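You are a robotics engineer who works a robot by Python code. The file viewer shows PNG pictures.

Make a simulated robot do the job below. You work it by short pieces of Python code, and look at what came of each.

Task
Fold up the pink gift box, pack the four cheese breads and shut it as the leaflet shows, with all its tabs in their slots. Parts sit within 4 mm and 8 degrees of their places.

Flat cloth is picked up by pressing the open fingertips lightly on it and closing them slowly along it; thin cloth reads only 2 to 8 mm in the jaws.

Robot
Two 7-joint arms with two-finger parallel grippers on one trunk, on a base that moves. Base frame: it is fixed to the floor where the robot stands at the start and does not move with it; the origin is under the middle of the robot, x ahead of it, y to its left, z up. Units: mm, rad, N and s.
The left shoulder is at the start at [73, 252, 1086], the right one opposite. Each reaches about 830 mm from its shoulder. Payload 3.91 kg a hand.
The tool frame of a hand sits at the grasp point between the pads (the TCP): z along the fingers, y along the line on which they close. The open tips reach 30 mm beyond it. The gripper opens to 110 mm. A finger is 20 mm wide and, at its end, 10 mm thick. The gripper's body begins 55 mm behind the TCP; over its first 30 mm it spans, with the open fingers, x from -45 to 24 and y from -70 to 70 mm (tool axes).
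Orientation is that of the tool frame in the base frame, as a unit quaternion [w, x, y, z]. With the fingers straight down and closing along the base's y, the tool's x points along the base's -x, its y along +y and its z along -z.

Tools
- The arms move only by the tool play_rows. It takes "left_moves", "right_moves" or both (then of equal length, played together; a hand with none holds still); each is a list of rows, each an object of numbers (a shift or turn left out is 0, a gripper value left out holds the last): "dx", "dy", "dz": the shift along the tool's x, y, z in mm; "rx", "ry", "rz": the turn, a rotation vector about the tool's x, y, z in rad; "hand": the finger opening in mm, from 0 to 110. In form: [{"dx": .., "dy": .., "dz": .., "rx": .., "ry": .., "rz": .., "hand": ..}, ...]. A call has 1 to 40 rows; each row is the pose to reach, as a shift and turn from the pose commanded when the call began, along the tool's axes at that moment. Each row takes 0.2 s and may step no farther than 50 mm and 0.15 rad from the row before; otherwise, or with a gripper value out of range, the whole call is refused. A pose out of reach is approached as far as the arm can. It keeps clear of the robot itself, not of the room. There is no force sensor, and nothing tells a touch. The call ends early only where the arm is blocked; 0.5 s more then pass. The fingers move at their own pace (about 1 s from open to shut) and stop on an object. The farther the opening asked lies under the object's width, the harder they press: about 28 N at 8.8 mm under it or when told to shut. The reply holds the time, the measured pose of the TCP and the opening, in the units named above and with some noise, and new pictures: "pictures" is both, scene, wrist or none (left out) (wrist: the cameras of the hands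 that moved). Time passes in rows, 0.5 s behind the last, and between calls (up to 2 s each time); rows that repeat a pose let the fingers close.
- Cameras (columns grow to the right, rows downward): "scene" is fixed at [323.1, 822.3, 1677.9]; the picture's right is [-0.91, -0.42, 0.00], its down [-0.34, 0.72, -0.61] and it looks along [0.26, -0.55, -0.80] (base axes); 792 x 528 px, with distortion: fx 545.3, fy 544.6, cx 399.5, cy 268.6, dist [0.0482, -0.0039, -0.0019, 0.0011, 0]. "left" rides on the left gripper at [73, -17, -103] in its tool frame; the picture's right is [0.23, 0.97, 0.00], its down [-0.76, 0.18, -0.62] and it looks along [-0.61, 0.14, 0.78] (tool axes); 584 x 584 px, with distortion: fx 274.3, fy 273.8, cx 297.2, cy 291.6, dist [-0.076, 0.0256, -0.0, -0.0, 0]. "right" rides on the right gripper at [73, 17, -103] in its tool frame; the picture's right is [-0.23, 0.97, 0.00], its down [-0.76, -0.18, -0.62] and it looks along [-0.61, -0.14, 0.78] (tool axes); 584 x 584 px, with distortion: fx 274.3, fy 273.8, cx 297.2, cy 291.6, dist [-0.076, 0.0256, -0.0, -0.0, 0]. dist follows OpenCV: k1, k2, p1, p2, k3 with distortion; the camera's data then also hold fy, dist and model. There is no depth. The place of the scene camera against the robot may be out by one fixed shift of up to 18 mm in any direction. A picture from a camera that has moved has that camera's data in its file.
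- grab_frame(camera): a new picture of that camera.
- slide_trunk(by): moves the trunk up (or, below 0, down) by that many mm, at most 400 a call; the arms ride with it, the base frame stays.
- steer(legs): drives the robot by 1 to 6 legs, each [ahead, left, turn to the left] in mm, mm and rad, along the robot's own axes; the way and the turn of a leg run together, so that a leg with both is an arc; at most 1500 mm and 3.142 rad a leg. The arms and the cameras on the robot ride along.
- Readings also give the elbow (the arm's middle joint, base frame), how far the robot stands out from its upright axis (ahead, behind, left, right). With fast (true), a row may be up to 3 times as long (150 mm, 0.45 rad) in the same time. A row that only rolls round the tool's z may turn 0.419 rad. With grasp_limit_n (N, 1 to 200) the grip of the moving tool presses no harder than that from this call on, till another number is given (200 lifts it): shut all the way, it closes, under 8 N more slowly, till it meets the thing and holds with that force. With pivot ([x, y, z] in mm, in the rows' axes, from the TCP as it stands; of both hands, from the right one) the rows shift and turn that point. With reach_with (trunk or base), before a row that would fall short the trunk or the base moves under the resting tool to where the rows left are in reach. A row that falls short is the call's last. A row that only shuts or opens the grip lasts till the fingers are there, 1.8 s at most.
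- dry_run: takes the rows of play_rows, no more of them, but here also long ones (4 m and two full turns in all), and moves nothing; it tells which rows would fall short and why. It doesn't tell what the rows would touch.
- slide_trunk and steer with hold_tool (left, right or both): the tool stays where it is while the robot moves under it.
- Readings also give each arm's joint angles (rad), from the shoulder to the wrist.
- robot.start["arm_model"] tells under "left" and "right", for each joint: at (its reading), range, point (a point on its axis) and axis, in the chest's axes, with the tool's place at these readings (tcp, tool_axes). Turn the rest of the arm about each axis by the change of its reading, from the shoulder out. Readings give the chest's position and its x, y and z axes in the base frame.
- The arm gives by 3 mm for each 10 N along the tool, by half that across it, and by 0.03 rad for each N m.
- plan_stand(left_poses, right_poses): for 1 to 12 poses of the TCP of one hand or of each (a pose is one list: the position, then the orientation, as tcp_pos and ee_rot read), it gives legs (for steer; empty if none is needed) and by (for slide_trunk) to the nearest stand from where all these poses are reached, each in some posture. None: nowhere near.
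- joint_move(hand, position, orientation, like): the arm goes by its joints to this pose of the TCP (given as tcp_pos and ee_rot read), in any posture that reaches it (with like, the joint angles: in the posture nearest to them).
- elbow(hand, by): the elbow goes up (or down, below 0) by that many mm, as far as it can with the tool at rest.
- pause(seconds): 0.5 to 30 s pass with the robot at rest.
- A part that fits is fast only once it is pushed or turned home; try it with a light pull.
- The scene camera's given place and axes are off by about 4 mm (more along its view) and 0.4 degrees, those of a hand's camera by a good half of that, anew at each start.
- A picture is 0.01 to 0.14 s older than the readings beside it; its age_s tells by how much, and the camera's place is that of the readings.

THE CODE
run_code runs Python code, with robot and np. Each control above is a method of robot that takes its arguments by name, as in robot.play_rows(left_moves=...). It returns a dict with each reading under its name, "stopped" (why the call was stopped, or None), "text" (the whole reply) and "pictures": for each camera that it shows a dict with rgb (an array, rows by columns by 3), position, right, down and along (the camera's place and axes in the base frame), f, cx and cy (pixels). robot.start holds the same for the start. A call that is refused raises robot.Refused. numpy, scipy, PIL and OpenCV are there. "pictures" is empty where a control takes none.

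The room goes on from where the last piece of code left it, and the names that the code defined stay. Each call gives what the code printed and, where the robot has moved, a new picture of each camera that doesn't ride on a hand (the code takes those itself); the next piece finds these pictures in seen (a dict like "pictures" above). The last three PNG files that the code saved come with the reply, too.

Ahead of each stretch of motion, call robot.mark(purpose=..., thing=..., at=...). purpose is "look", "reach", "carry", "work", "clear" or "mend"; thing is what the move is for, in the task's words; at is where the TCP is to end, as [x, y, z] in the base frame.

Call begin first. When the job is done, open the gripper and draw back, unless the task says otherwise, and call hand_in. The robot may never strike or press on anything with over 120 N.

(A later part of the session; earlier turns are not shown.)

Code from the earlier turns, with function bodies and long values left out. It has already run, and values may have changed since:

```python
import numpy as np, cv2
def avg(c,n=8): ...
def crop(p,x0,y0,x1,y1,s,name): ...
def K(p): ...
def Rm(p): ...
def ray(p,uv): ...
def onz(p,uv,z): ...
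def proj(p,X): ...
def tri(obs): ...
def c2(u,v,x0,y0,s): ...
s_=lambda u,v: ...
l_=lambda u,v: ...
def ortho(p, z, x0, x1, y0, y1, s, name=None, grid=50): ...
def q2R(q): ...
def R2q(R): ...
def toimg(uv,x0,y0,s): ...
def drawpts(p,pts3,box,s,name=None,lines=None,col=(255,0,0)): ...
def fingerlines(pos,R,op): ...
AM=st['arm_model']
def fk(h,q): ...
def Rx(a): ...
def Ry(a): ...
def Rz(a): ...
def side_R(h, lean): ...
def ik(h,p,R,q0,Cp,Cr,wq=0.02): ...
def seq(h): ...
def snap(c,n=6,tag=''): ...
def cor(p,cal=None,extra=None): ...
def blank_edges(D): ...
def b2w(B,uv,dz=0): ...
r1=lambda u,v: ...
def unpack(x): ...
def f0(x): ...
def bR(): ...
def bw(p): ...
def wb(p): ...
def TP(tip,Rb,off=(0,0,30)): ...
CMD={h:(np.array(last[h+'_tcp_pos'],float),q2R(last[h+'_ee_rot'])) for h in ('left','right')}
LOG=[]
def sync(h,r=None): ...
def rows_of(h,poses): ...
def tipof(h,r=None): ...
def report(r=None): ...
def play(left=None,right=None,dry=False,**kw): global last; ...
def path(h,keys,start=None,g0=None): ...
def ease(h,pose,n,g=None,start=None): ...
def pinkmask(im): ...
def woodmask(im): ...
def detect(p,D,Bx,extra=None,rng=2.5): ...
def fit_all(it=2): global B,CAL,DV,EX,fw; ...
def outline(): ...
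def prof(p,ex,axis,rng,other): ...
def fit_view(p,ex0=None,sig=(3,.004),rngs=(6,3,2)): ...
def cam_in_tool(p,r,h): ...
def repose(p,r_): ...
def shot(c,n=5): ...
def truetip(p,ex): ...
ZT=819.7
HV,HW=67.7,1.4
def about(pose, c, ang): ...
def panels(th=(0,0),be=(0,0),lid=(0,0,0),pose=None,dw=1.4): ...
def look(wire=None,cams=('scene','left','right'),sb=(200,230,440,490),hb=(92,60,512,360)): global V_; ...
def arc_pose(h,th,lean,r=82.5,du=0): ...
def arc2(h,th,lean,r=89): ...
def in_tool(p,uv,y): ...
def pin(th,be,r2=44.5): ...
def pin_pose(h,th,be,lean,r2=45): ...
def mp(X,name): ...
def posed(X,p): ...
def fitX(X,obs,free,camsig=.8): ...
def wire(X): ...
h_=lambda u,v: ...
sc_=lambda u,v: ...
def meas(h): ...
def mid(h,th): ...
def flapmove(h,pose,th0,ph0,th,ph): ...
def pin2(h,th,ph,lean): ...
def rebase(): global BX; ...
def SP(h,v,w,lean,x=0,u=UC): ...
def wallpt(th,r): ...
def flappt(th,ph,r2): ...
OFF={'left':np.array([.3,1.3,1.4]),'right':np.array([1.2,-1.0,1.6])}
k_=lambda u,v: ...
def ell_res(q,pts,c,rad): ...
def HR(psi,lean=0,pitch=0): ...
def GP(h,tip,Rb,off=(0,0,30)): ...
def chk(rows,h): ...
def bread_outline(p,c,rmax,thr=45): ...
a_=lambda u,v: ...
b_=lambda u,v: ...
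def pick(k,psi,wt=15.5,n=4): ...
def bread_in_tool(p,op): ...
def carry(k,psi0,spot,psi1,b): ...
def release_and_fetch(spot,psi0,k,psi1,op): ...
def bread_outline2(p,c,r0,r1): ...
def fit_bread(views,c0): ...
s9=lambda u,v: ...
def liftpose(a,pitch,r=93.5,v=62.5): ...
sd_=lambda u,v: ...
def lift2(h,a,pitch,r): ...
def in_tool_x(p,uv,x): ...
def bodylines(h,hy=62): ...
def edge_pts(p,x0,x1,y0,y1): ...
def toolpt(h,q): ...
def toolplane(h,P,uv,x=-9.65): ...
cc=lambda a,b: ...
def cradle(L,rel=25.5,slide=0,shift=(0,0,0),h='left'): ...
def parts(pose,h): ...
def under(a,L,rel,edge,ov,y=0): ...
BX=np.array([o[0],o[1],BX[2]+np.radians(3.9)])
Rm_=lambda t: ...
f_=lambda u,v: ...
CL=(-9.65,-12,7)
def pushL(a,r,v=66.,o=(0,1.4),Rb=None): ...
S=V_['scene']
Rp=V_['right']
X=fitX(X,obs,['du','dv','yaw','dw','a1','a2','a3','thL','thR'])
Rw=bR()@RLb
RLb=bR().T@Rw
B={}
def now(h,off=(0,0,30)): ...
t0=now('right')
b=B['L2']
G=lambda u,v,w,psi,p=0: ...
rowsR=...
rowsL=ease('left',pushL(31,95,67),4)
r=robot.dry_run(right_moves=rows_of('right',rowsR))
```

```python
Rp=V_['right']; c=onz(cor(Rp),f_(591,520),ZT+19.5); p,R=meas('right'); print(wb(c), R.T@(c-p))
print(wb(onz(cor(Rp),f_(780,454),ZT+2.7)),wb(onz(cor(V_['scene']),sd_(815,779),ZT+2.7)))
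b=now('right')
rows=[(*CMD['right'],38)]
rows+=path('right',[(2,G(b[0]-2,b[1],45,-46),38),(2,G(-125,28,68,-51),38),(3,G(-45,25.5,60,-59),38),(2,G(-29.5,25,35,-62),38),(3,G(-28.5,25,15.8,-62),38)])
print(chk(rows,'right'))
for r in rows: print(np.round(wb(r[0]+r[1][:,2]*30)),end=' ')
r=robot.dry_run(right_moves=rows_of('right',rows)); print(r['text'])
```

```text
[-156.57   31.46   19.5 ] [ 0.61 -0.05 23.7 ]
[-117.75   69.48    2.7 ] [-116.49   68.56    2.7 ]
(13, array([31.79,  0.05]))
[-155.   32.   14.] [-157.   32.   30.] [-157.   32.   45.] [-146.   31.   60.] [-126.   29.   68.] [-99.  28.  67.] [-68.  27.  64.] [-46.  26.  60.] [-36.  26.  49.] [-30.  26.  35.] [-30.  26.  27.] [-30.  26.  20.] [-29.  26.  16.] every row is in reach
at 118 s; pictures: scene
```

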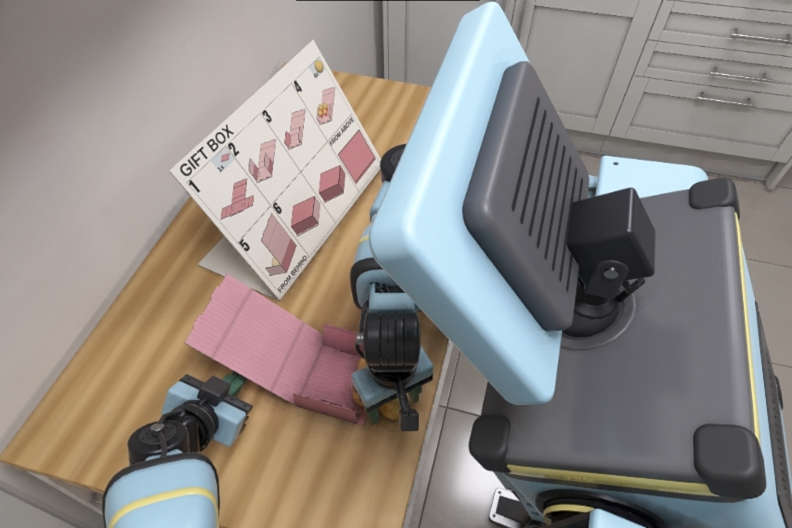

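```python
robot.mark(purpose='mend',thing='cheese bread: back into the gift box, rear left',at=[float(x) for x in rows[-1][0]])
play(right=rows+[(*rows[-1][:2],50.5)],grasp_limit_n=8) if False else None
r=play(right=rows,grasp_limit_n=8)
assert 41<r['right_opening']<47 and not r['stopped']
Vp=shot('right',3)
b=B['R2']; P=CMD['right']
rows=[(*P,50.5)]+path('right',[(2,G(-29,25,48,-61),50.5),(2,G(-62,15,66,-48),56),(3,G(-135,-15,60,-24),58),(2,G(b[0]-1,b[1],40,-11),58),(2,G(b[0]-1,b[1],13.5,-10),58)])
print(chk(rows,'right'))
robot.mark(purpose='mend',thing='cheese bread that slid out (right one on the table)',at=[float(x) for x in rows[-1][0]])
play(right=rows); look(None,cams=('scene','right'),sb=(160,230,440,490),hb=(0,0,584,400))
```

```text
t 122.2 stopped None
left tip [97.75 52.22 31.61] err [1.24 1.37 1.22] rot err [-0.1  -0.19  0.23] open 0.0 q [2.374, 0.531, -2.262, 1.452, -0.003, 0.637, 1.227]
right tip [-27.76  26.24  16.4 ] err [1.71 0.29 0.6 ] rot err [ 0.09 -0.07  0.2 ] open 44.5 q [2.056, 0.171, -1.511, 1.637, 1.499, -1.62, 2.532]
(12, array([31.04,  0.14]))
t 125.5 stopped None
left tip [97.71 52.2  31.54] err [1.24 1.37 1.12] rot err [-0.16 -0.1   0.18] open 0.0 q [2.391, 0.532, -2.264, 1.461, -0.005, 0.637, 1.236]
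right tip [-149.49  -19.2    14.1 ] err [ 0.67 -0.29  0.6 ] rot err [0.   0.   0.28] open 63.6 q [2.051, 0.314, -1.515, 2.154, 1.52, -1.639, 1.998]
at 126 s; pictures: scene, a.png, b.png
```

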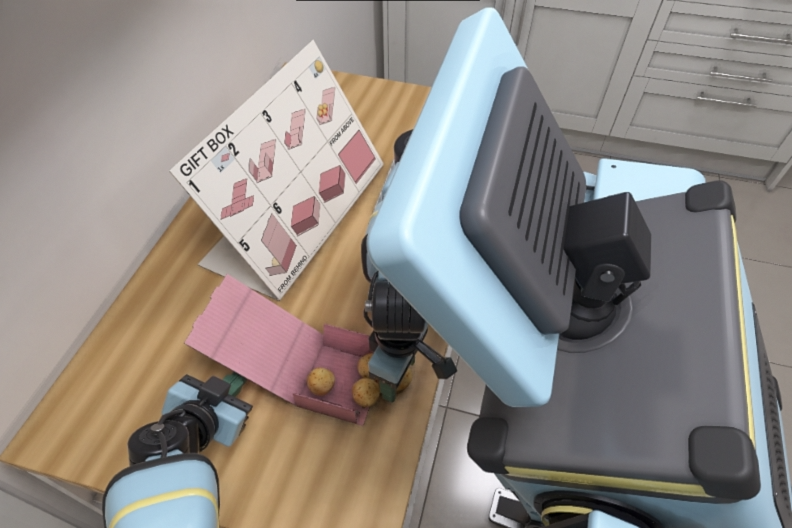

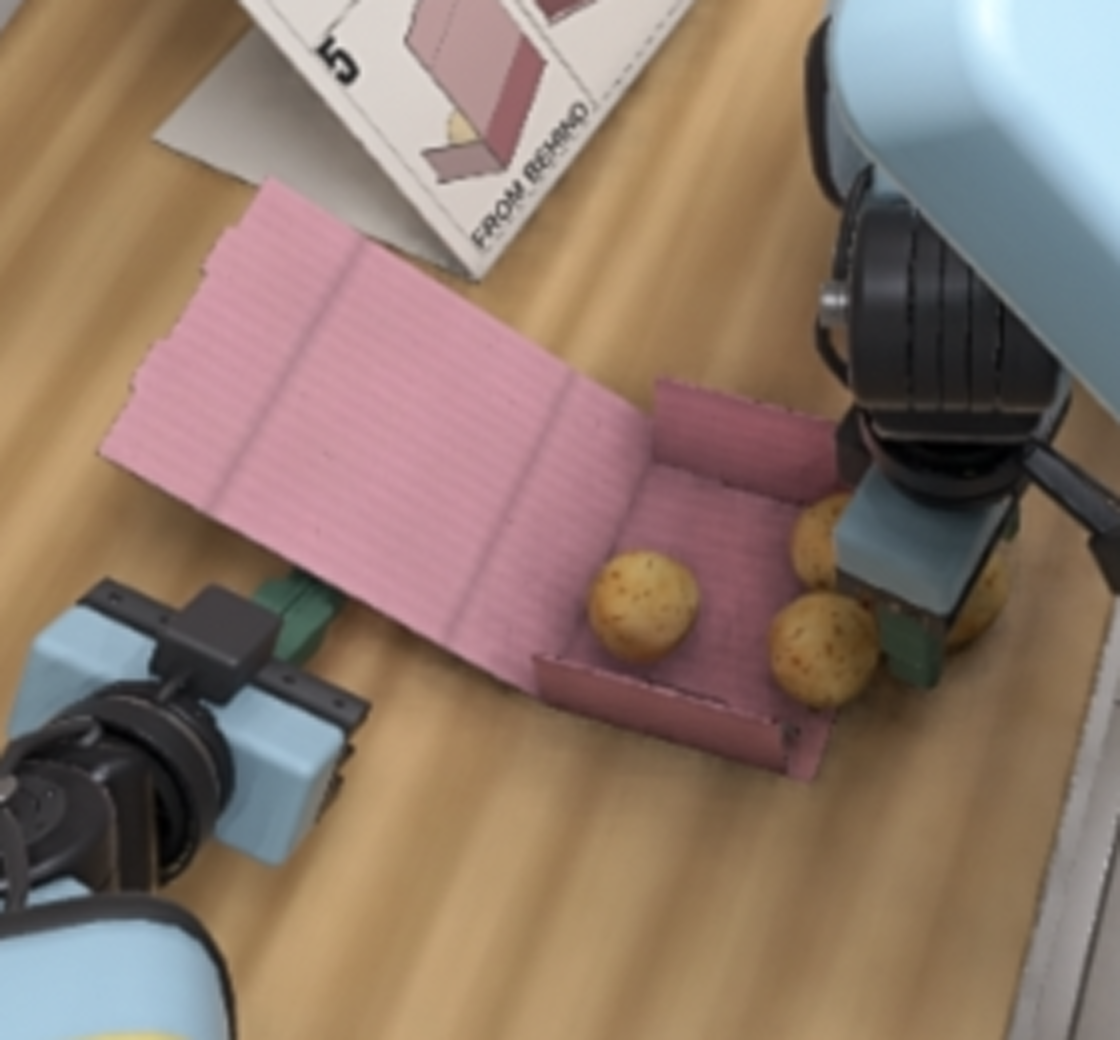

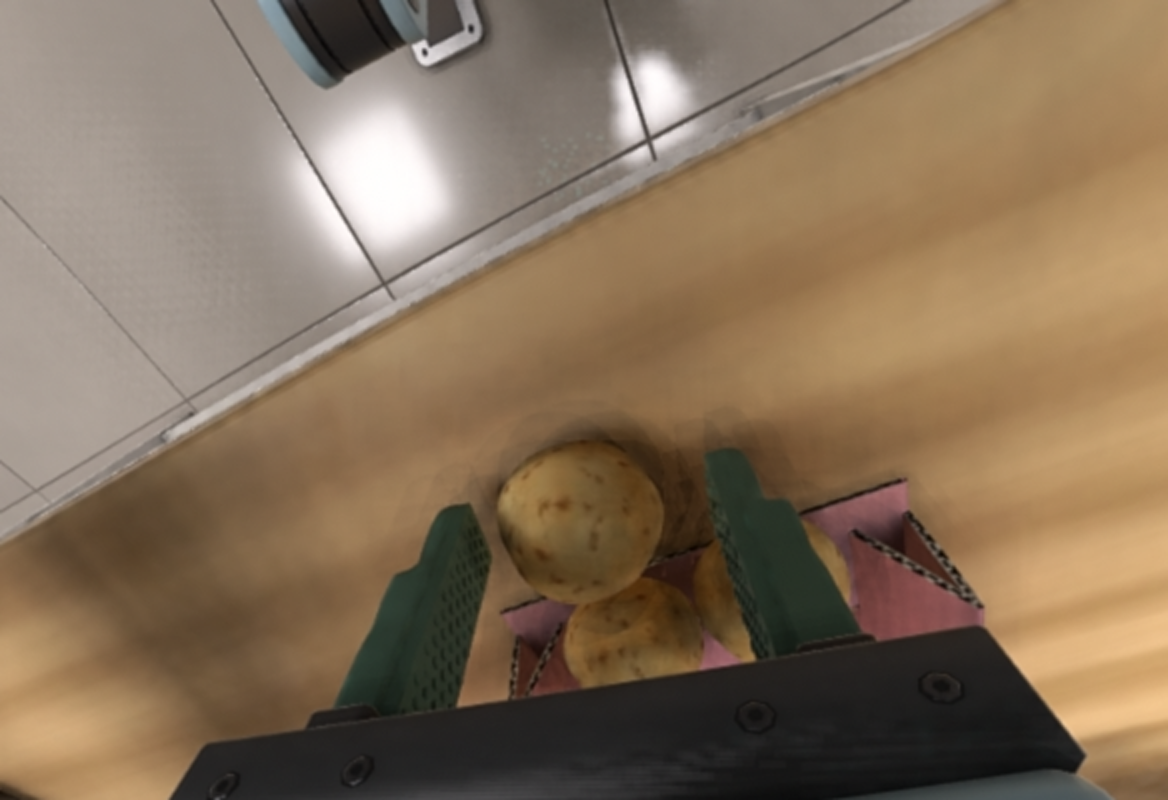

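```python
Rp=V_['right']; c=onz(cor(Rp),f_(580,522),ZT+19.5); p,R=meas('right'); d=R.T@(c-p); print(wb(c), d)
print('placed',wb(onz(cor(V_['scene']),sd_(644,606),ZT+22)))
P=(CMD['right'][0]+CMD['right'][1]@np.array([d[0],d[1],0]),CMD['right'][1]); b=wb(P[0]+P[1][:,2]*30)+OFF['right']; print(b)
rows=[(*P,56),(*P,38)]+path('right',[(2,G(b[0]-2,b[1],45,-16),38),(2,G(-122,-23,68,-30),38),(3,G(-46,-24.5,60,-53),38),(2,G(-30,-25,35,-62),38),(3,G(-29,-25,15.8,-62),38)],start=P)
print(chk(rows,'right'))
robot.mark(purpose='mend',thing='cheese bread: back into the gift box, rear right',at=[float(x) for x in rows[-1][0]])
r=play(right=rows,grasp_limit_n=8)
assert 41<r['right_opening']<47 and not r['stopped']
P=CMD['right']
rows=[(*P,50.5)]+path('right',[(2,G(-29.5,-25,48,-60),50.5),(2,G(-60,-17,64,-45),50.5),(3,G(-128,-3,62,-21),36),(2,G(-146,0,42,-6),36),(2,G(-146,0,12,0),36)])
print(chk(rows,'right'))
robot.mark(purpose='mend',thing='two cheese breads on the lip, to slide them back in',at=[float(x) for x in rows[-1][0]])
play(right=rows); look(None,cams=('scene','right'),sb=(160,230,440,490),hb=(0,0,584,400))
```

```text
[-150.15  -22.35   19.5 ] [ 0.12 -3.22 24.6 ]
placed [-28.59  26.02  22.  ]
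[-149.84  -22.96   13.5 ]
(14, array([30.02,  0.13]))
t 129.6 stopped None
left tip [97.69 52.21 31.72] err [1.24 1.37 1.32] rot err [-0.12 -0.14  0.11] open 0.0 q [2.379, 0.531, -2.262, 1.456, -0.003, 0.637, 1.23]
right tip [-28.91 -24.21  17.9 ] err [ 0.97 -0.18  2.1 ] rot err [ 0.12 -0.23  0.15] open 44.5 q [2.051, 0.321, -1.494, 1.768, 1.503, -1.632, 2.513]
(12, array([26.5 ,  0.14]))
t 132.6 stopped None
left tip [97.82 52.28 31.54] err [1.35 1.45 1.12] rot err [-0.16 -0.1   0.18] open 0.0 q [2.396, 0.534, -2.264, 1.464, -0.005, 0.639, 1.239]
right tip [-146.53    0.36    9.9 ] err [ 0.53 -0.43 -2.1 ] rot err [-0.22  0.13  0.26] open 35.8 q [2.049, 0.253, -1.52, 2.098, 1.513, -1.642, 1.827]
at 133 s; pictures: scene, a.png, b.png
```

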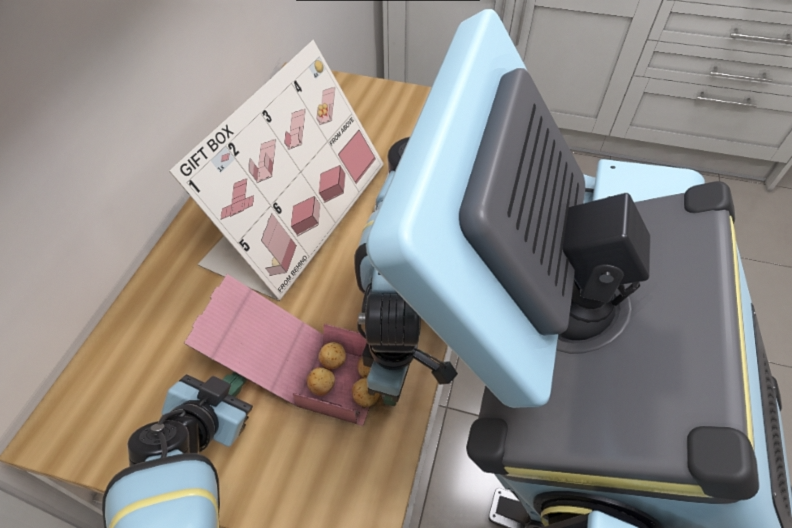

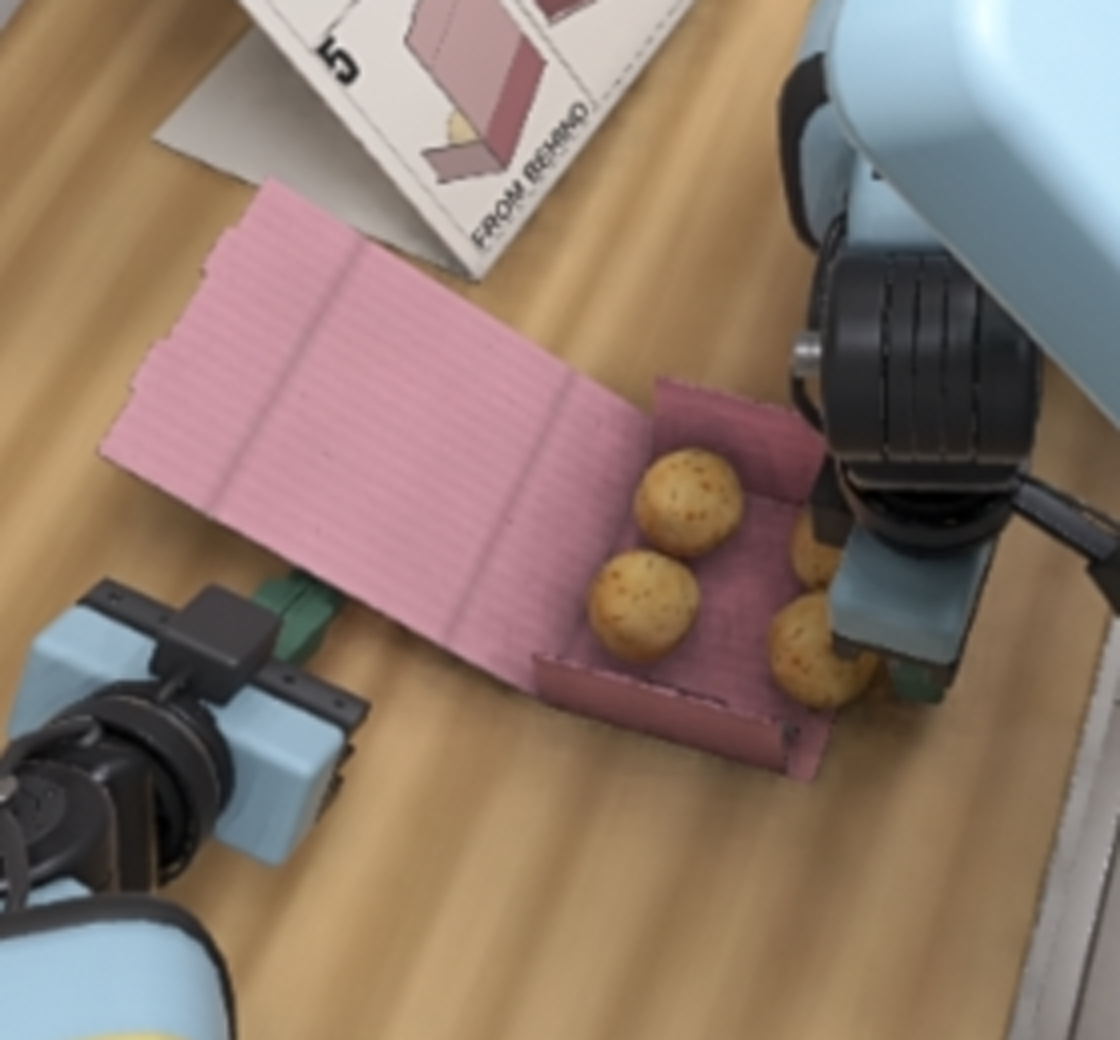

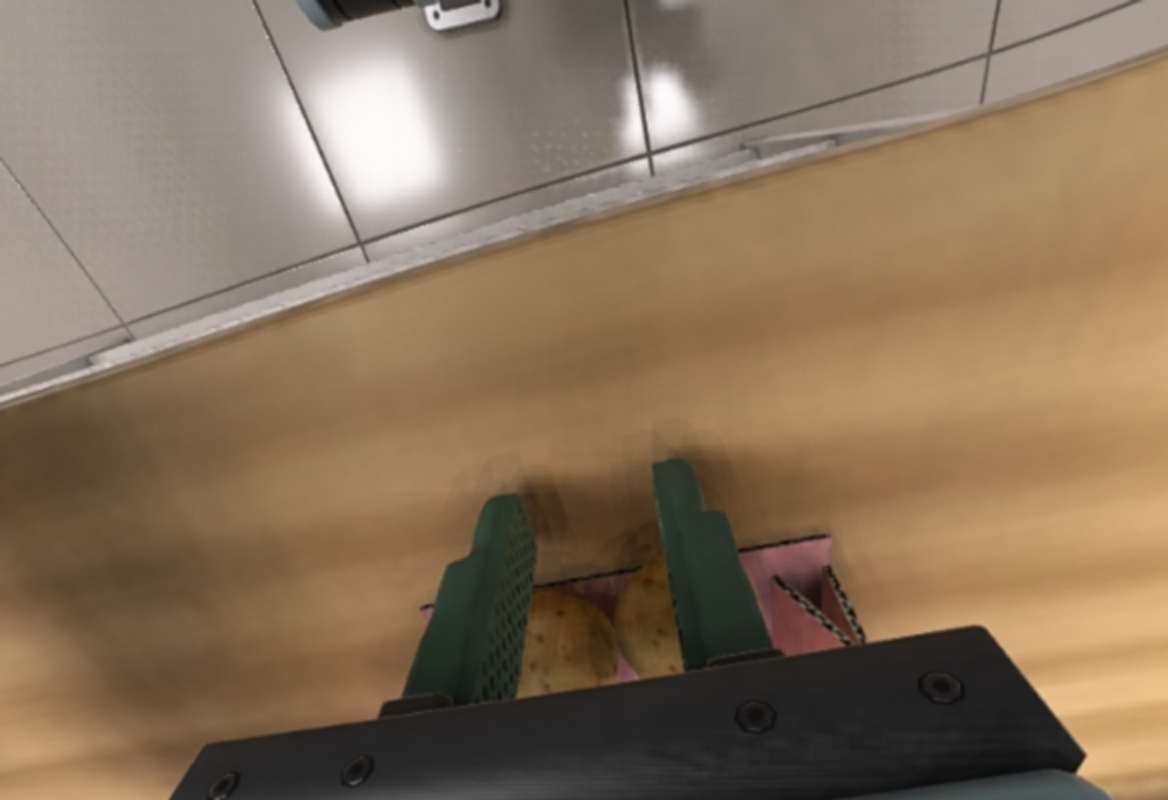

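```python
rows=path('right',[(2,G(-135,0.3,9.5,0),None),(3,G(-113,0.3,9,0),None),(2,G(-108.6,0.3,9,0),None)])
robot.mark(purpose='mend',thing='two cheese breads: slide them into the front places',at=[float(x) for x in rows[-1][0]])
play(right=rows); look(None,sb=(160,230,440,490),hb=(92,60,512,360))
```

```text
t 134.4 stopped None
left tip [97.75 52.33 31.6 ] err [1.25 1.47 1.22] rot err [-0.06 -0.22  0.16] open 0.0 q [2.396, 0.534, -2.264, 1.464, -0.005, 0.639, 1.239]
right tip [-109.26    0.11    9.7 ] err [ 0.41 -0.92  0.7 ] rot err [-0.33  0.14  0.14] open 35.8 q [2.047, 0.264, -1.513, 1.983, 1.506, -1.639, 1.703]
at 134 s; pictures: scene, a.png, b.png, c.png
```

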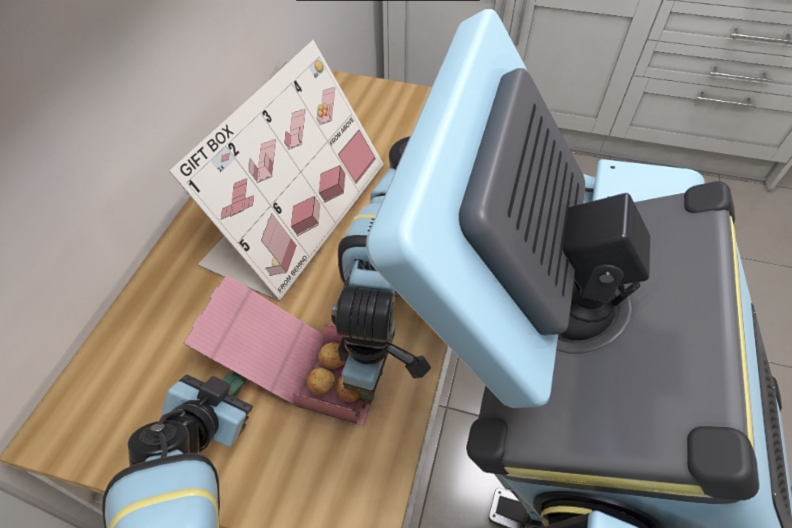

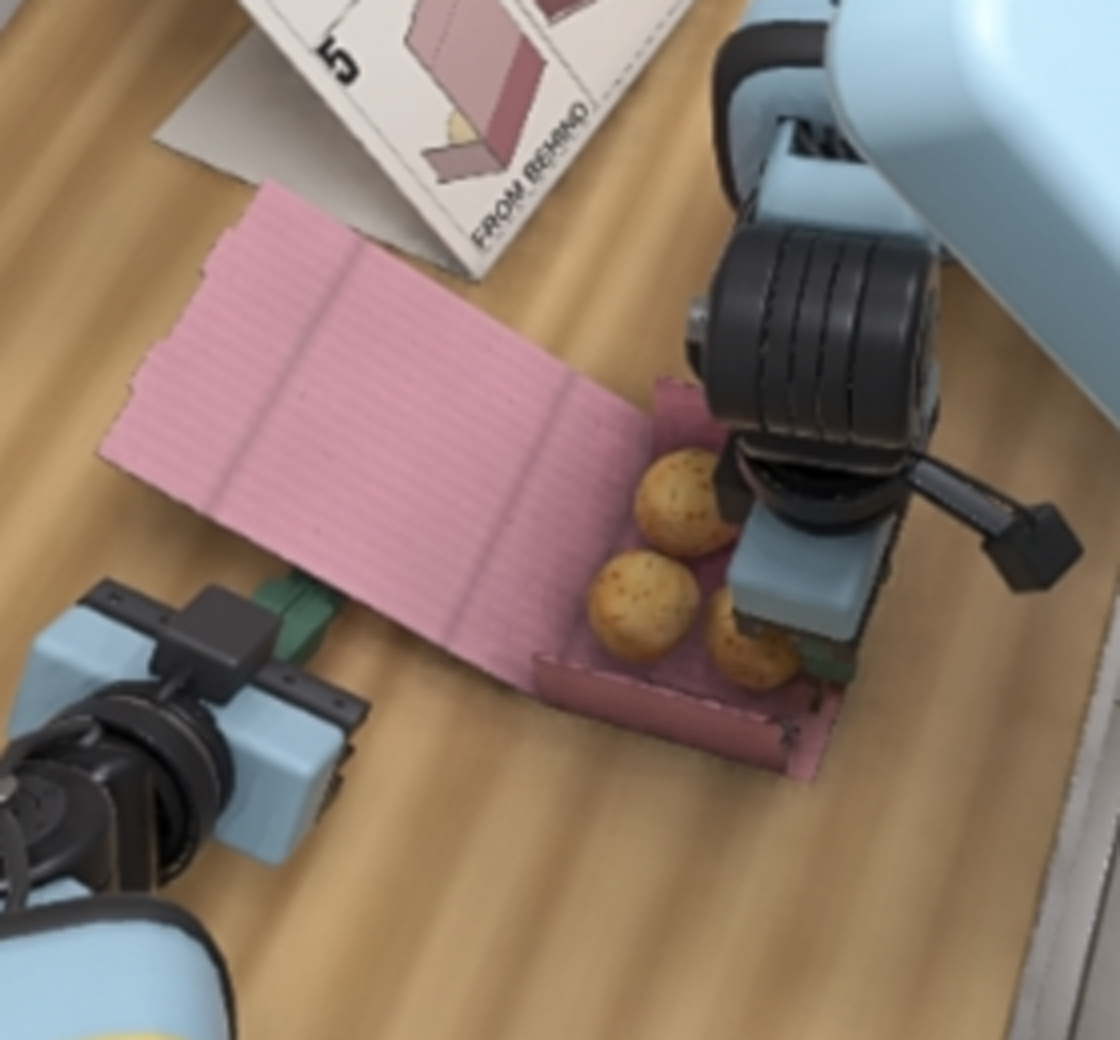

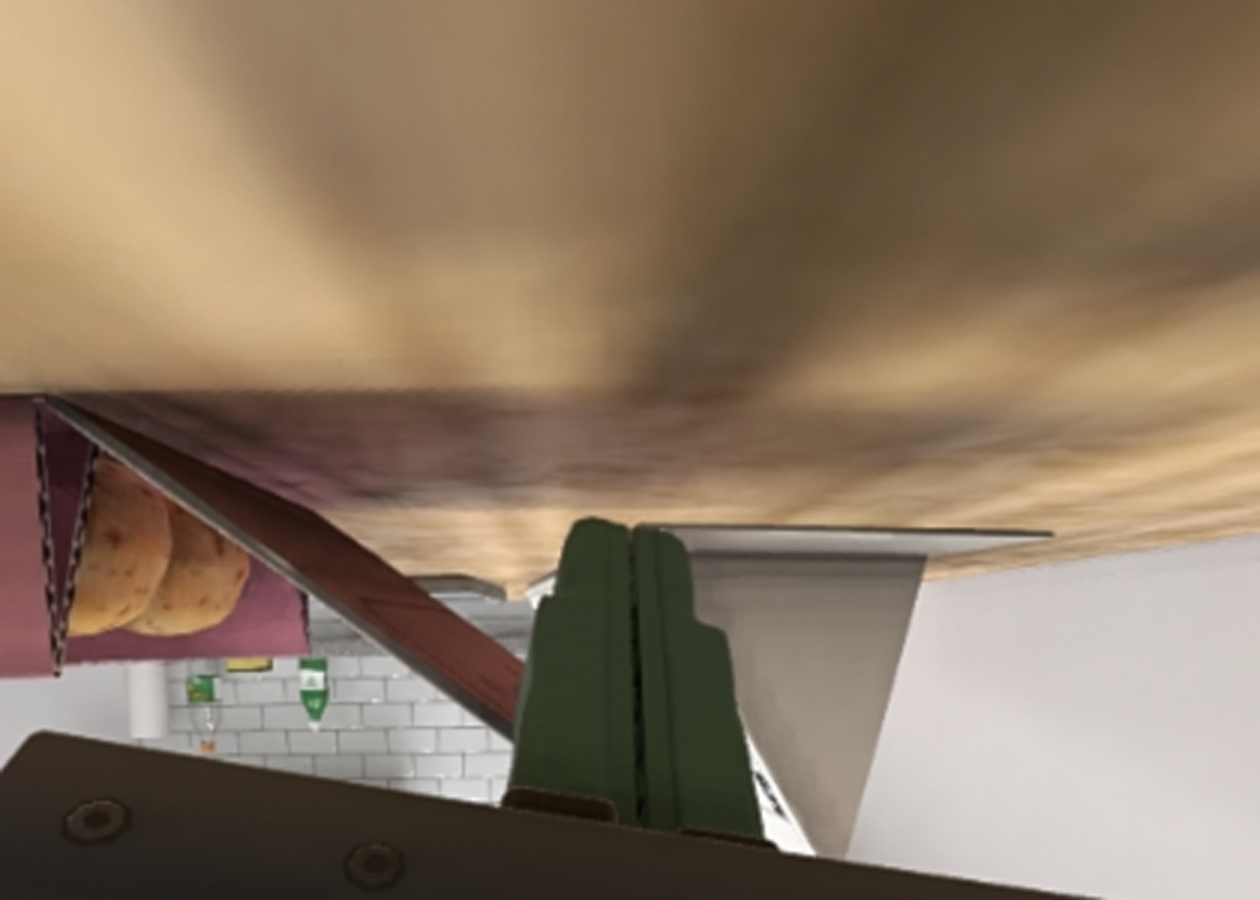

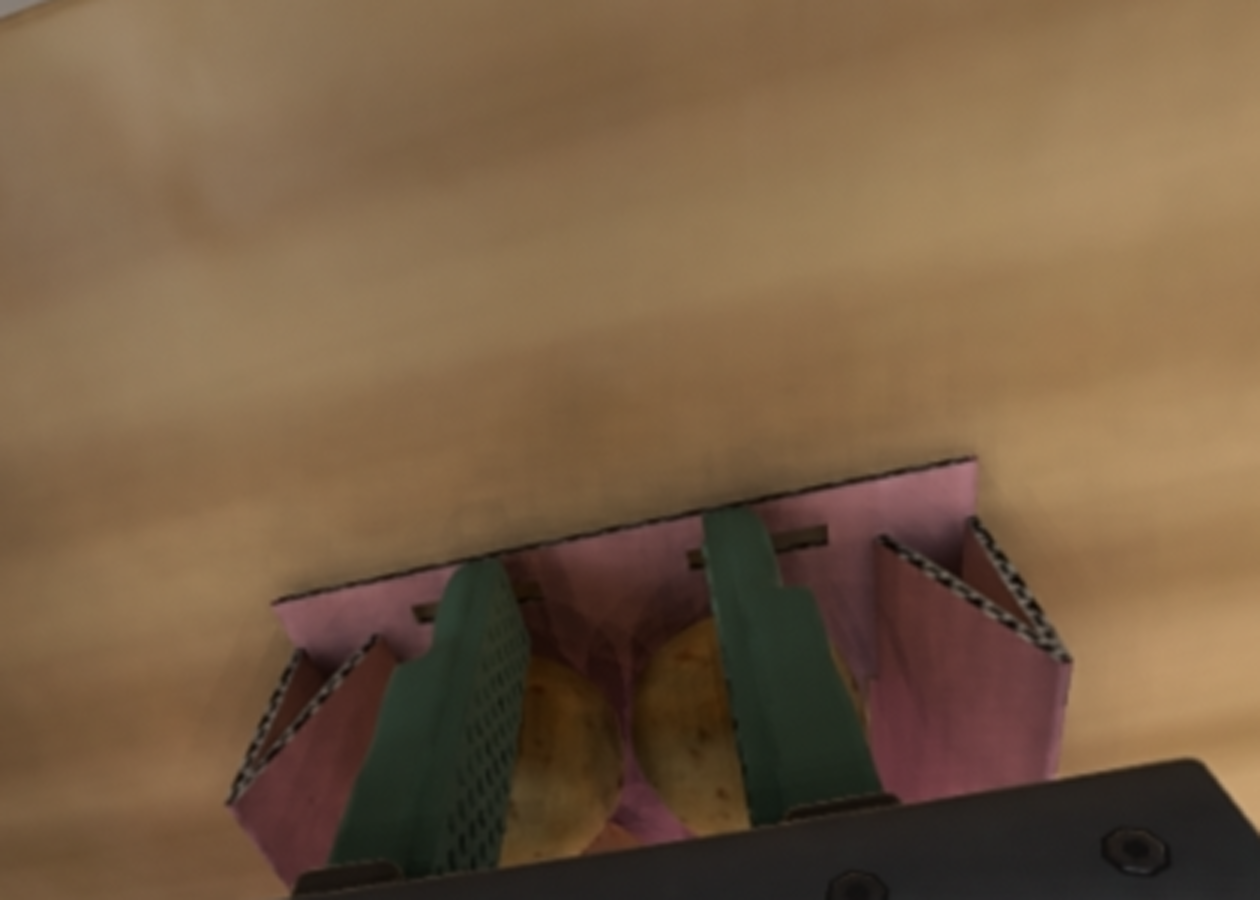

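```python
S=V_['scene']; Lp=V_['left']; Rp=V_['right']
obs=[(S,('base',-115.7,69,1),sd_(815,778)),(S,('Lm',-104.6,0,-1),sd_(787,727)),(S,('Lm',-1,0,-1),sd_(534,654)),(S,('Rm',-1,0,-1),sd_(656,377)),
(S,('lid',67.9,0,1),sd_(447,646)),(S,('lid',-67.9,0,1),sd_(575,371)),(S,('front',-67.9,0,1),sd_(366,236)),(S,('front',-67.9,47,1),sd_(267,177)),(S,('front',67.9,47,1),sd_(97,452)),(S,('front',67.9,0,1),sd_(208,514)),
(Lp,('back',67.9,0,0),h_(48,401)),(Lp,('Lm',-1,0,-1),h_(58,675)),(Lp,('Rm',-1,0,-1),h_(309,652)),(Rp,('base',-115.7,69,1),h_(976,460)),(Rp,('base',-115.7,-69,1),h_(273,605)),(Rp,('Lm',-104.6,0,-1),h_(1071,662)),(Rp,('Rm',-104.6,0,-1),h_(229,804)),(Rp,('Lw',-104.6,2,-1),h_(975,516)),(Rp,('Rw',-104.6,2,-1),h_(299,649))]
X=fitX(X,obs,['du','dv','yaw','dw','a1','a2','a3','thL','thR'])
for uv in [(828,525),(829,541),(686,555),(690,569),(412,610),(418,623),(976,460),(273,605)]: print(wb(onz(cor(Rp),h_(*uv),ZT+3.0)))
print('breads',wb(onz(cor(S),sd_(690,502),ZT+22)),wb(onz(cor(S),sd_(760,636),ZT+22)))
# finger cloud (closed hand), tool frame
FP=[]
for x in (-9.65,9.65):
    for s in (-1,1):
        for th in np.radians(np.arange(0,91,15)): FP.append((x,s*(6+4*np.cos(th)),26+4*np.sin(th)))
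        for z in np.arange(10,27,2.): FP.append((x,s*10,z))
        for z in np.arange(-50,10.1,2.): FP.append((x,s*(14.5+min(3,(10-z)*.1)),z))
FP=np.array(FP)
def chain(a1,a2):
    a=np.radians(a1); h=np.array([.5+49.1*np.cos(a),HW+49.1*np.sin(a)]); b=np.radians(a1+a2)
    return h,np.array([np.cos(b),np.sin(b)]),np.array([-np.sin(b),np.cos(b)])
def lidpush(a1,a2,r,Rb,tv,press=0):
    h,d,n=chain(a1,a2); Q=(FP-[0,0,30])@Rb.T; ok=Q[:,1]+tv<=67.9; q=Q[ok][np.argmax(Q[ok][:,[0,2]]@n)]
    c=h+r*d+(press-1.35)*n
    return GP('left',(c[0]-q[0],tv,c[1]-q[2]),Rb),q
print(np.round(RLb,2),now('left'))
```

```text
{'du': -0.1, 'dv': -0.3, 'yaw': 0.2, 'dw': -1.2, 'a1': 34.9, 'a2': 3.3, 'a3': -1.7, 'thL': 90.5, 'thR': 92.9}
res [[-0.3 -1.7 -0.4  0.1 -0.7  0.2 -0.1  0.1  0.2  0.3 -0.2 -0.7  0.1  0.1 -0.4  0.1  0.4  0.3 -1. ]
 [ 0.6 -1.5 -0.7 -1.  -0.2 -0.7  0.3 -0.1  0.5 -0.1 -1.2 -0.   0.6  0.  -0.1 -0.3 -0.2  0.2  0.4]] cam [-0.16 -0.09 -0.32 -1.   -0.76 -2.16]
[-109.28   41.12    3.  ]
[-105.9    41.07    3.  ]
[-108.73   14.31    3.  ]
[-105.57   14.53    3.  ]
[-108.59  -41.09    3.  ]
[-105.39  -41.05    3.  ]
[-116.59   67.93    3.  ]
[-116.03  -68.16    3.  ]
breads [-29.54 -24.35  22.  ] [-78.86  24.95  22.  ]
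[[ 0.22  0.97  0.04]
 [ 0.55 -0.1  -0.83]
 [-0.8   0.2  -0.56]] [96.76 52.17 30.95]
at 134 s; pictures: none, as the robot has not moved
```

```python
X['dw']=0
REF=np.array([9.65,-8.5,28.5])
def lidpush(a1,a2,r,Rb=None,tv=45,press=0):
    Rb=RLb if Rb is None else Rb
    h,d,n=chain(a1,a2); Q=(FP-[0,0,30])@Rb.T; ok=Q[:,1]+tv<=67.9; q=Q[ok][np.argmax(Q[ok][:,[0,2]]@n)]; q0=(Rb@(REF-[0,0,30]))[[0,2]]
    c=h+(r-q0@d)*d+(press-1.35-q[[0,2]]@n)*n
    return GP('left',(c[0],tv,c[1]),Rb),r+(q[[0,2]]-q0)@d,q[1]+tv
def holdlip(p,pen=4.7): return GP('right',(-115.7,0.3,2.7),Ry(-p)@HR(0),(6.3,0,30-pen))
K_=[(34,0,33,49),(38,1,32,46),(44,4,30.5,45),(52,8,28.5,45),(61,12,26.5,45),(70,15,24.5,45),(78,18,23,45),(85,20,22,45),(90,23,22,45),(91,30,22,45),(91,37,22,45),(91,43,22,45)]
rowsL=[]
for a1,a2,r,tv in K_:
    P,re,vc=lidpush(a1,a2,r,tv=tv); rowsL.append((*P,None)); Q=parts(P,'left')
    print((a1,a2),'tip',np.round(wb(P[0]+P[1][:,2]*30),1),'r',round(re,1),'v',round(vc,1),'cam w',Q['cam'][:,2].min().round(),'hous v',Q['hous'][:,1].min().round(),'bump v',Q['bump'][:,1].min().round())
rowsR=[(*holdlip(0,0),None),(*holdlip(0),None)]+[(*holdlip(p),None) for p in (0,0,0,4,10,16,21,25)]
print(chk(rowsL,'left'),chk(rowsR,'right')); play(left=rowsL,right=rowsR,dry=True)
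```

```text
(34, 0) tip [91.7 47.7 29.7] r 39.0 v 66.6 cam w 40.0 hous v 101.0 bump v 91.0
(38, 1) tip [90.2 44.7 34.7] r 41.5 v 66.9 cam w 45.0 hous v 98.0 bump v 88.0
(44, 4) tip [85.3 43.7 45.2] r 45.4 v 67.6 cam w 56.0 hous v 97.0 bump v 87.0
(52, 8) tip [74.7 43.7 59. ] r 49.3 v 67.6 cam w 70.0 hous v 97.0 bump v 87.0
(61, 12) tip [59.2 43.7 71.2] r 52.7 v 67.6 cam w 82.0 hous v 97.0 bump v 87.0
(70, 15) tip [41.5 43.7 78.5] r 54.5 v 67.6 cam w 89.0 hous v 97.0 bump v 87.0
(78, 18) tip [24.4 43.7 81.4] r 55.3 v 67.6 cam w 92.0 hous v 97.0 bump v 87.0
(85, 20) tip [10.1 43.7 81. ] r 48.6 v 57.6 cam w 92.0 hous v 97.0 bump v 87.0
(90, 23) tip [-0.1 43.7 79.7] r 23.0 v 53.7 cam w 90.0 hous v 97.0 bump v 87.0
(91, 30) tip [-4.  43.7 78.5] r 23.2 v 53.7 cam w 89.0 hous v 97.0 bump v 87.0
(91, 37) tip [-6.4 43.7 77.1] r 23.3 v 53.7 cam w 88.0 hous v 97.0 bump v 87.0
(91, 43) tip [-8.4 43.7 75.7] r 22.7 v 52.9 cam w 86.0 hous v 97.0 bump v 87.0
(12, array([19.77,  0.  ])) (10, array([6.35, 0.1 ]))
every row is in reach
at 134 s; pictures: scene
```

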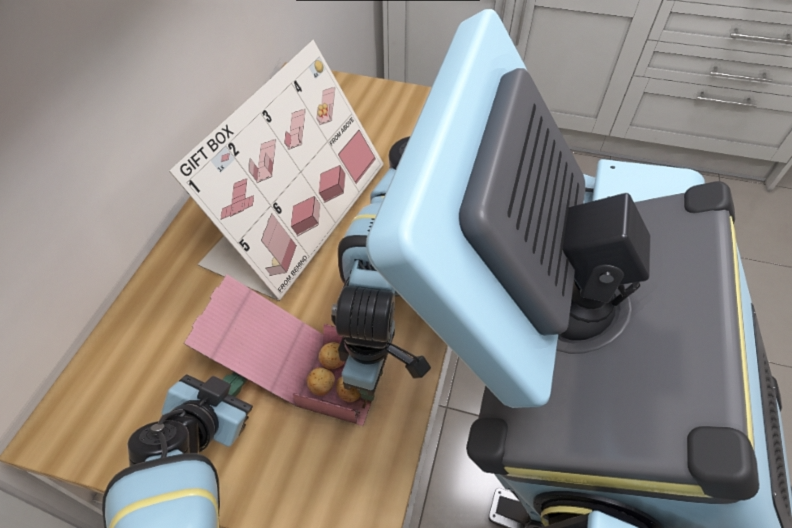

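```python
K_=[(32,0,46,49),(37,1,59,46),(44,4,54,45),(52,9,46,45),(61,14,38,45),(70,18,31,45),(78,19,26.5,45),(85,20,24,45),(90,23,23,45),(91,30,22.5,45),(91,37,22,45),(91,43,22,45)]
rowsL=[(*lidpush(a1,a2,r,tv=tv)[0],None) for a1,a2,r,tv in K_]
print([round(lidpush(a1,a2,r,tv=tv)[1]) for a1,a2,r,tv in K_],chk(rowsL,'left'))
robot.mark(purpose='work',thing='back wall up and lid over (lip held down)',at=[float(x) for x in rowsL[-1][0]])
play(left=rowsL,right=rowsR); look(None,sb=(160,230,440,490),hb=(0,0,584,400))
```

```text
[51, 68, 69, 67, 65, 62, 59, 51, 24, 24, 23, 23] (12, array([23.66,  0.  ]))
t 137.1 stopped None
left tip [-4.92 45.61 79.35] err [2.92 1.94 3.55] rot err [-0.16 -0.68  0.86] open 0.0 q [2.62, 0.695, -2.32, 1.958, -0.106, 0.374, 1.401]
right tip [-110.29    1.44    4.01] err [-1.29  0.22  2.91] rot err [-0.02 -0.01  0.11] open 35.4 q [2.101, 0.206, -1.669, 2.241, 1.089, -1.702, 2.014]
at 137 s; pictures: scene, a.png, b.png, c.png
```

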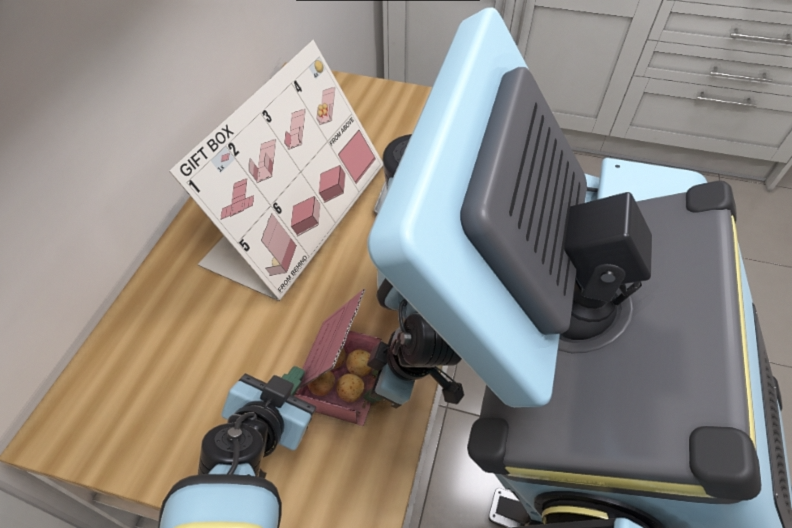

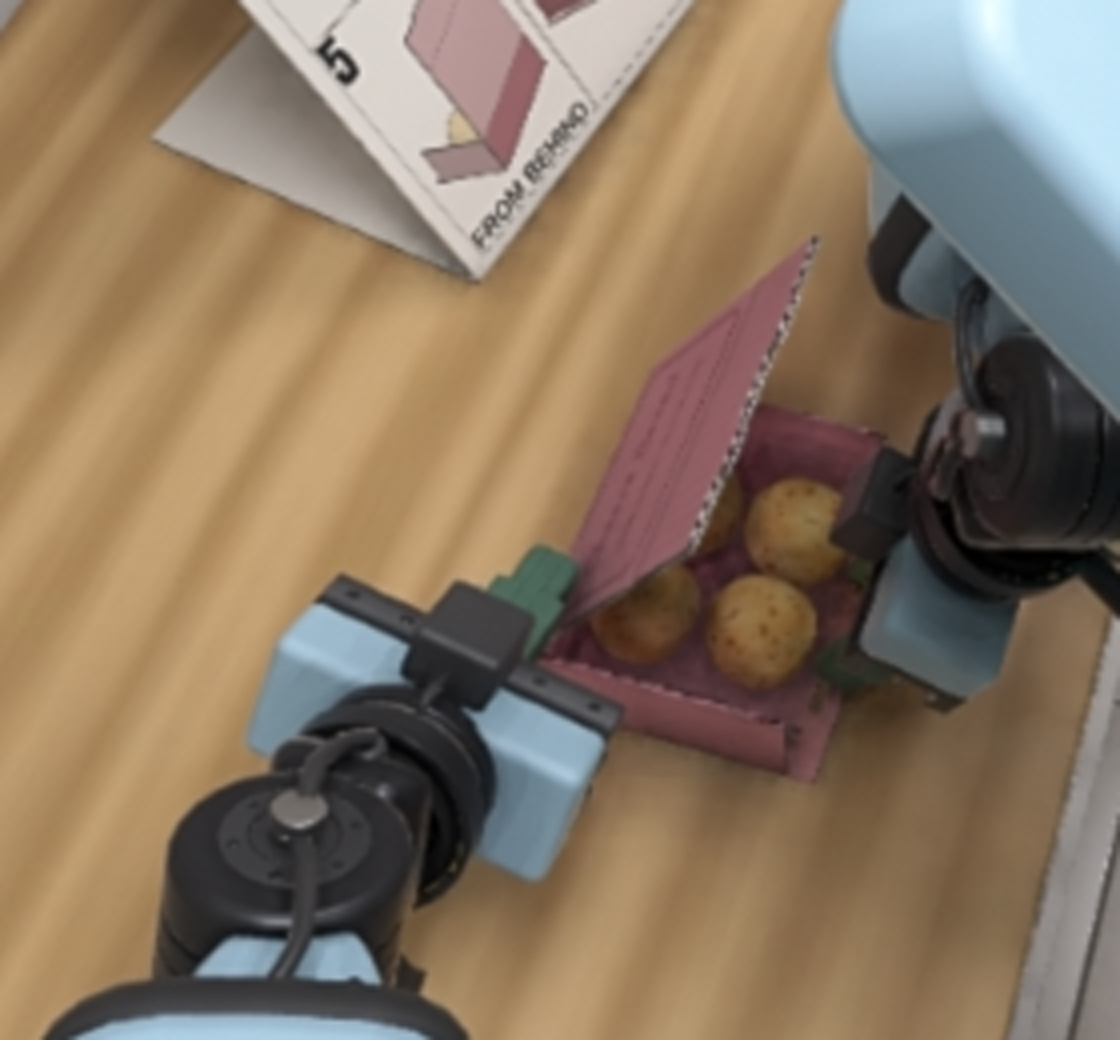

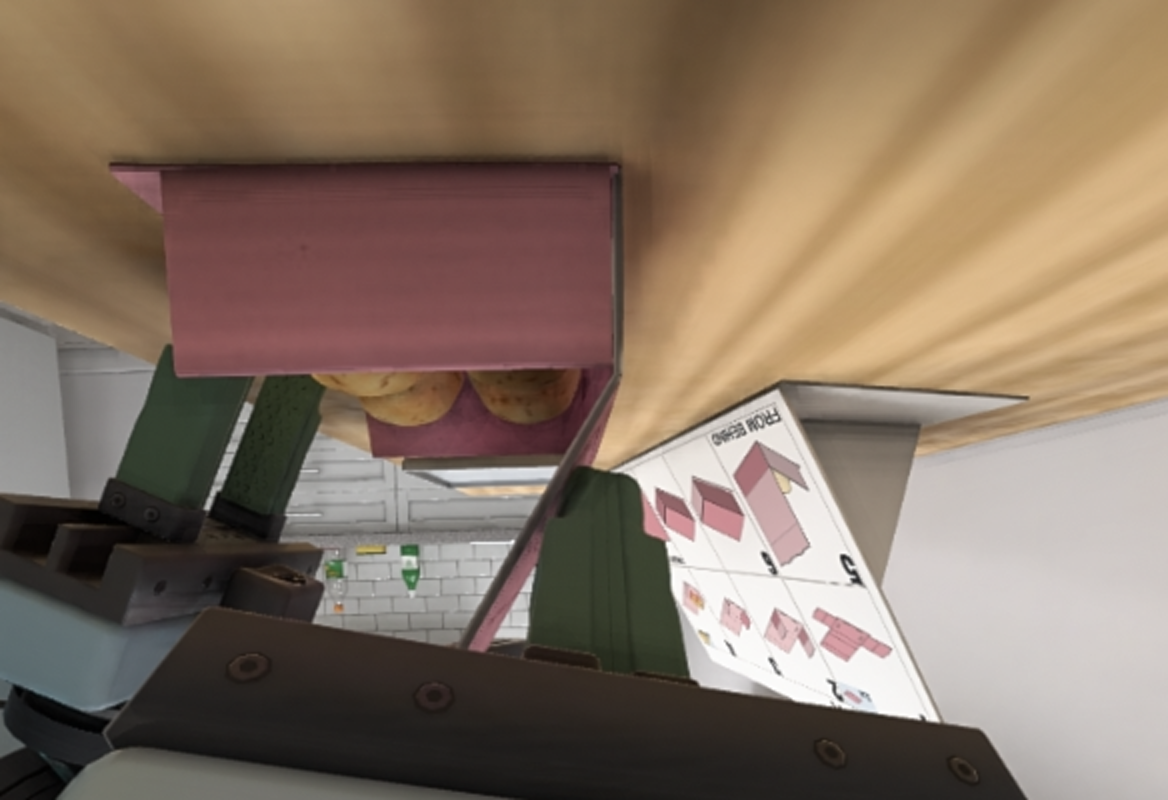

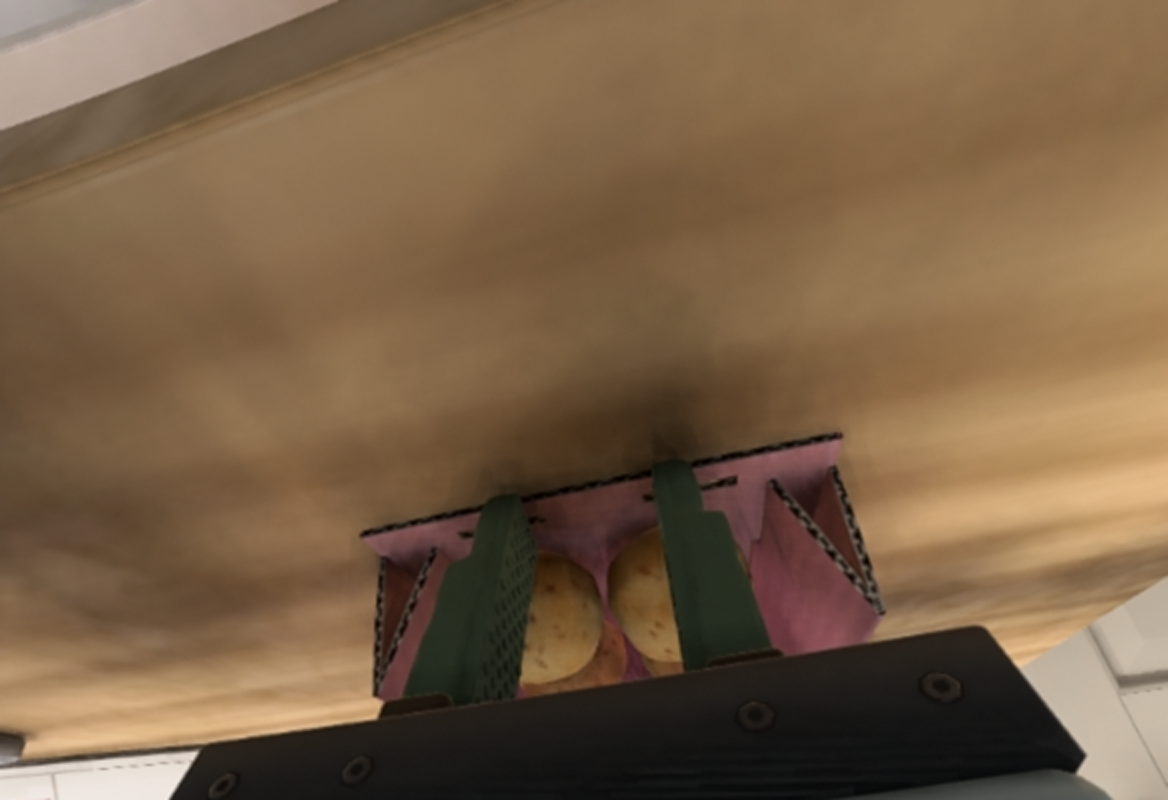

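```python
S=V_['scene']; Lp=V_['left']; Rp=V_['right']; X.update(a1=90,a2=32,a3=0)
obs=[(S,('base',-115.7,69,1),sd_(816,780)),(S,('Lm',-104.6,0,-1),sd_(786,726)),(S,('Rm',-104.6,0,-1),sd_(886,436)),(S,('lid',-67.9,0,-1),sd_(651,377)),(S,('front',-67.9,47,0),sd_(817,238)),(S,('front',67.9,47,0),sd_(689,552)),
(Lp,('back',67.9,0,0),f_(617,168)),(Lp,('lid',67.9,0,0),f_(617,375)),(Lp,('Lm',-104.6,0,-1),f_(177,376)),(Lp,('base',-115.7,69,1),f_(110,168)),(Lp,('Rm',-104.6,0,-1),f_(374,457)),
(Rp,('base',-115.7,69,1),f_(842,439)),(Rp,('base',-115.7,-69,1),f_(362,538)),(Rp,('Lm',-104.6,0,-1),f_(883,614)),(Rp,('Rm',-104.6,0,-1),f_(376,696))]
X=fitX(X,obs,['du','dv','yaw','dw','a1','a2','thL','thR'])
def avg_err(h,n=8):
    E=[];Q=[]
    for i in range(n):
        r=robot.grab_frame(camera=h); E.append(tipof(h,r)-wb(CMD[h][0]+CMD[h][1][:,2]*30))
    return np.round(np.mean(E,0),2),np.round(np.std(E,0),2)
try: print(avg_err('left'))
except Exception as e: print(e)
look(wire(X),sb=(160,230,440,490),hb=(0,0,584,400))
```

```text
{'du': 0.3, 'dv': 0.9, 'yaw': 0.3, 'dw': -2.3, 'a1': 91.1, 'a2': 30.2, 'thL': 90.8, 'thR': 92.3}
res [[-1.2 -1.9 -0.5  0.3  0.1  0.2 -0.4  0.1  0.3 -0.3 -0.   0.1 -1.2  0.1 -0. ]
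 [ 1.1 -0.1  0.1 -2.7 -0.4 -0.3 -1.9 -1.6  0.   1.   0.6 -0.5 -0.3  0.6  0.4]] cam [-0.35 -2.36 -0.61 -0.45  0.24 -1.24]
'left_ee_rot'
at 137 s; pictures: a.png, b.png, c.png
```

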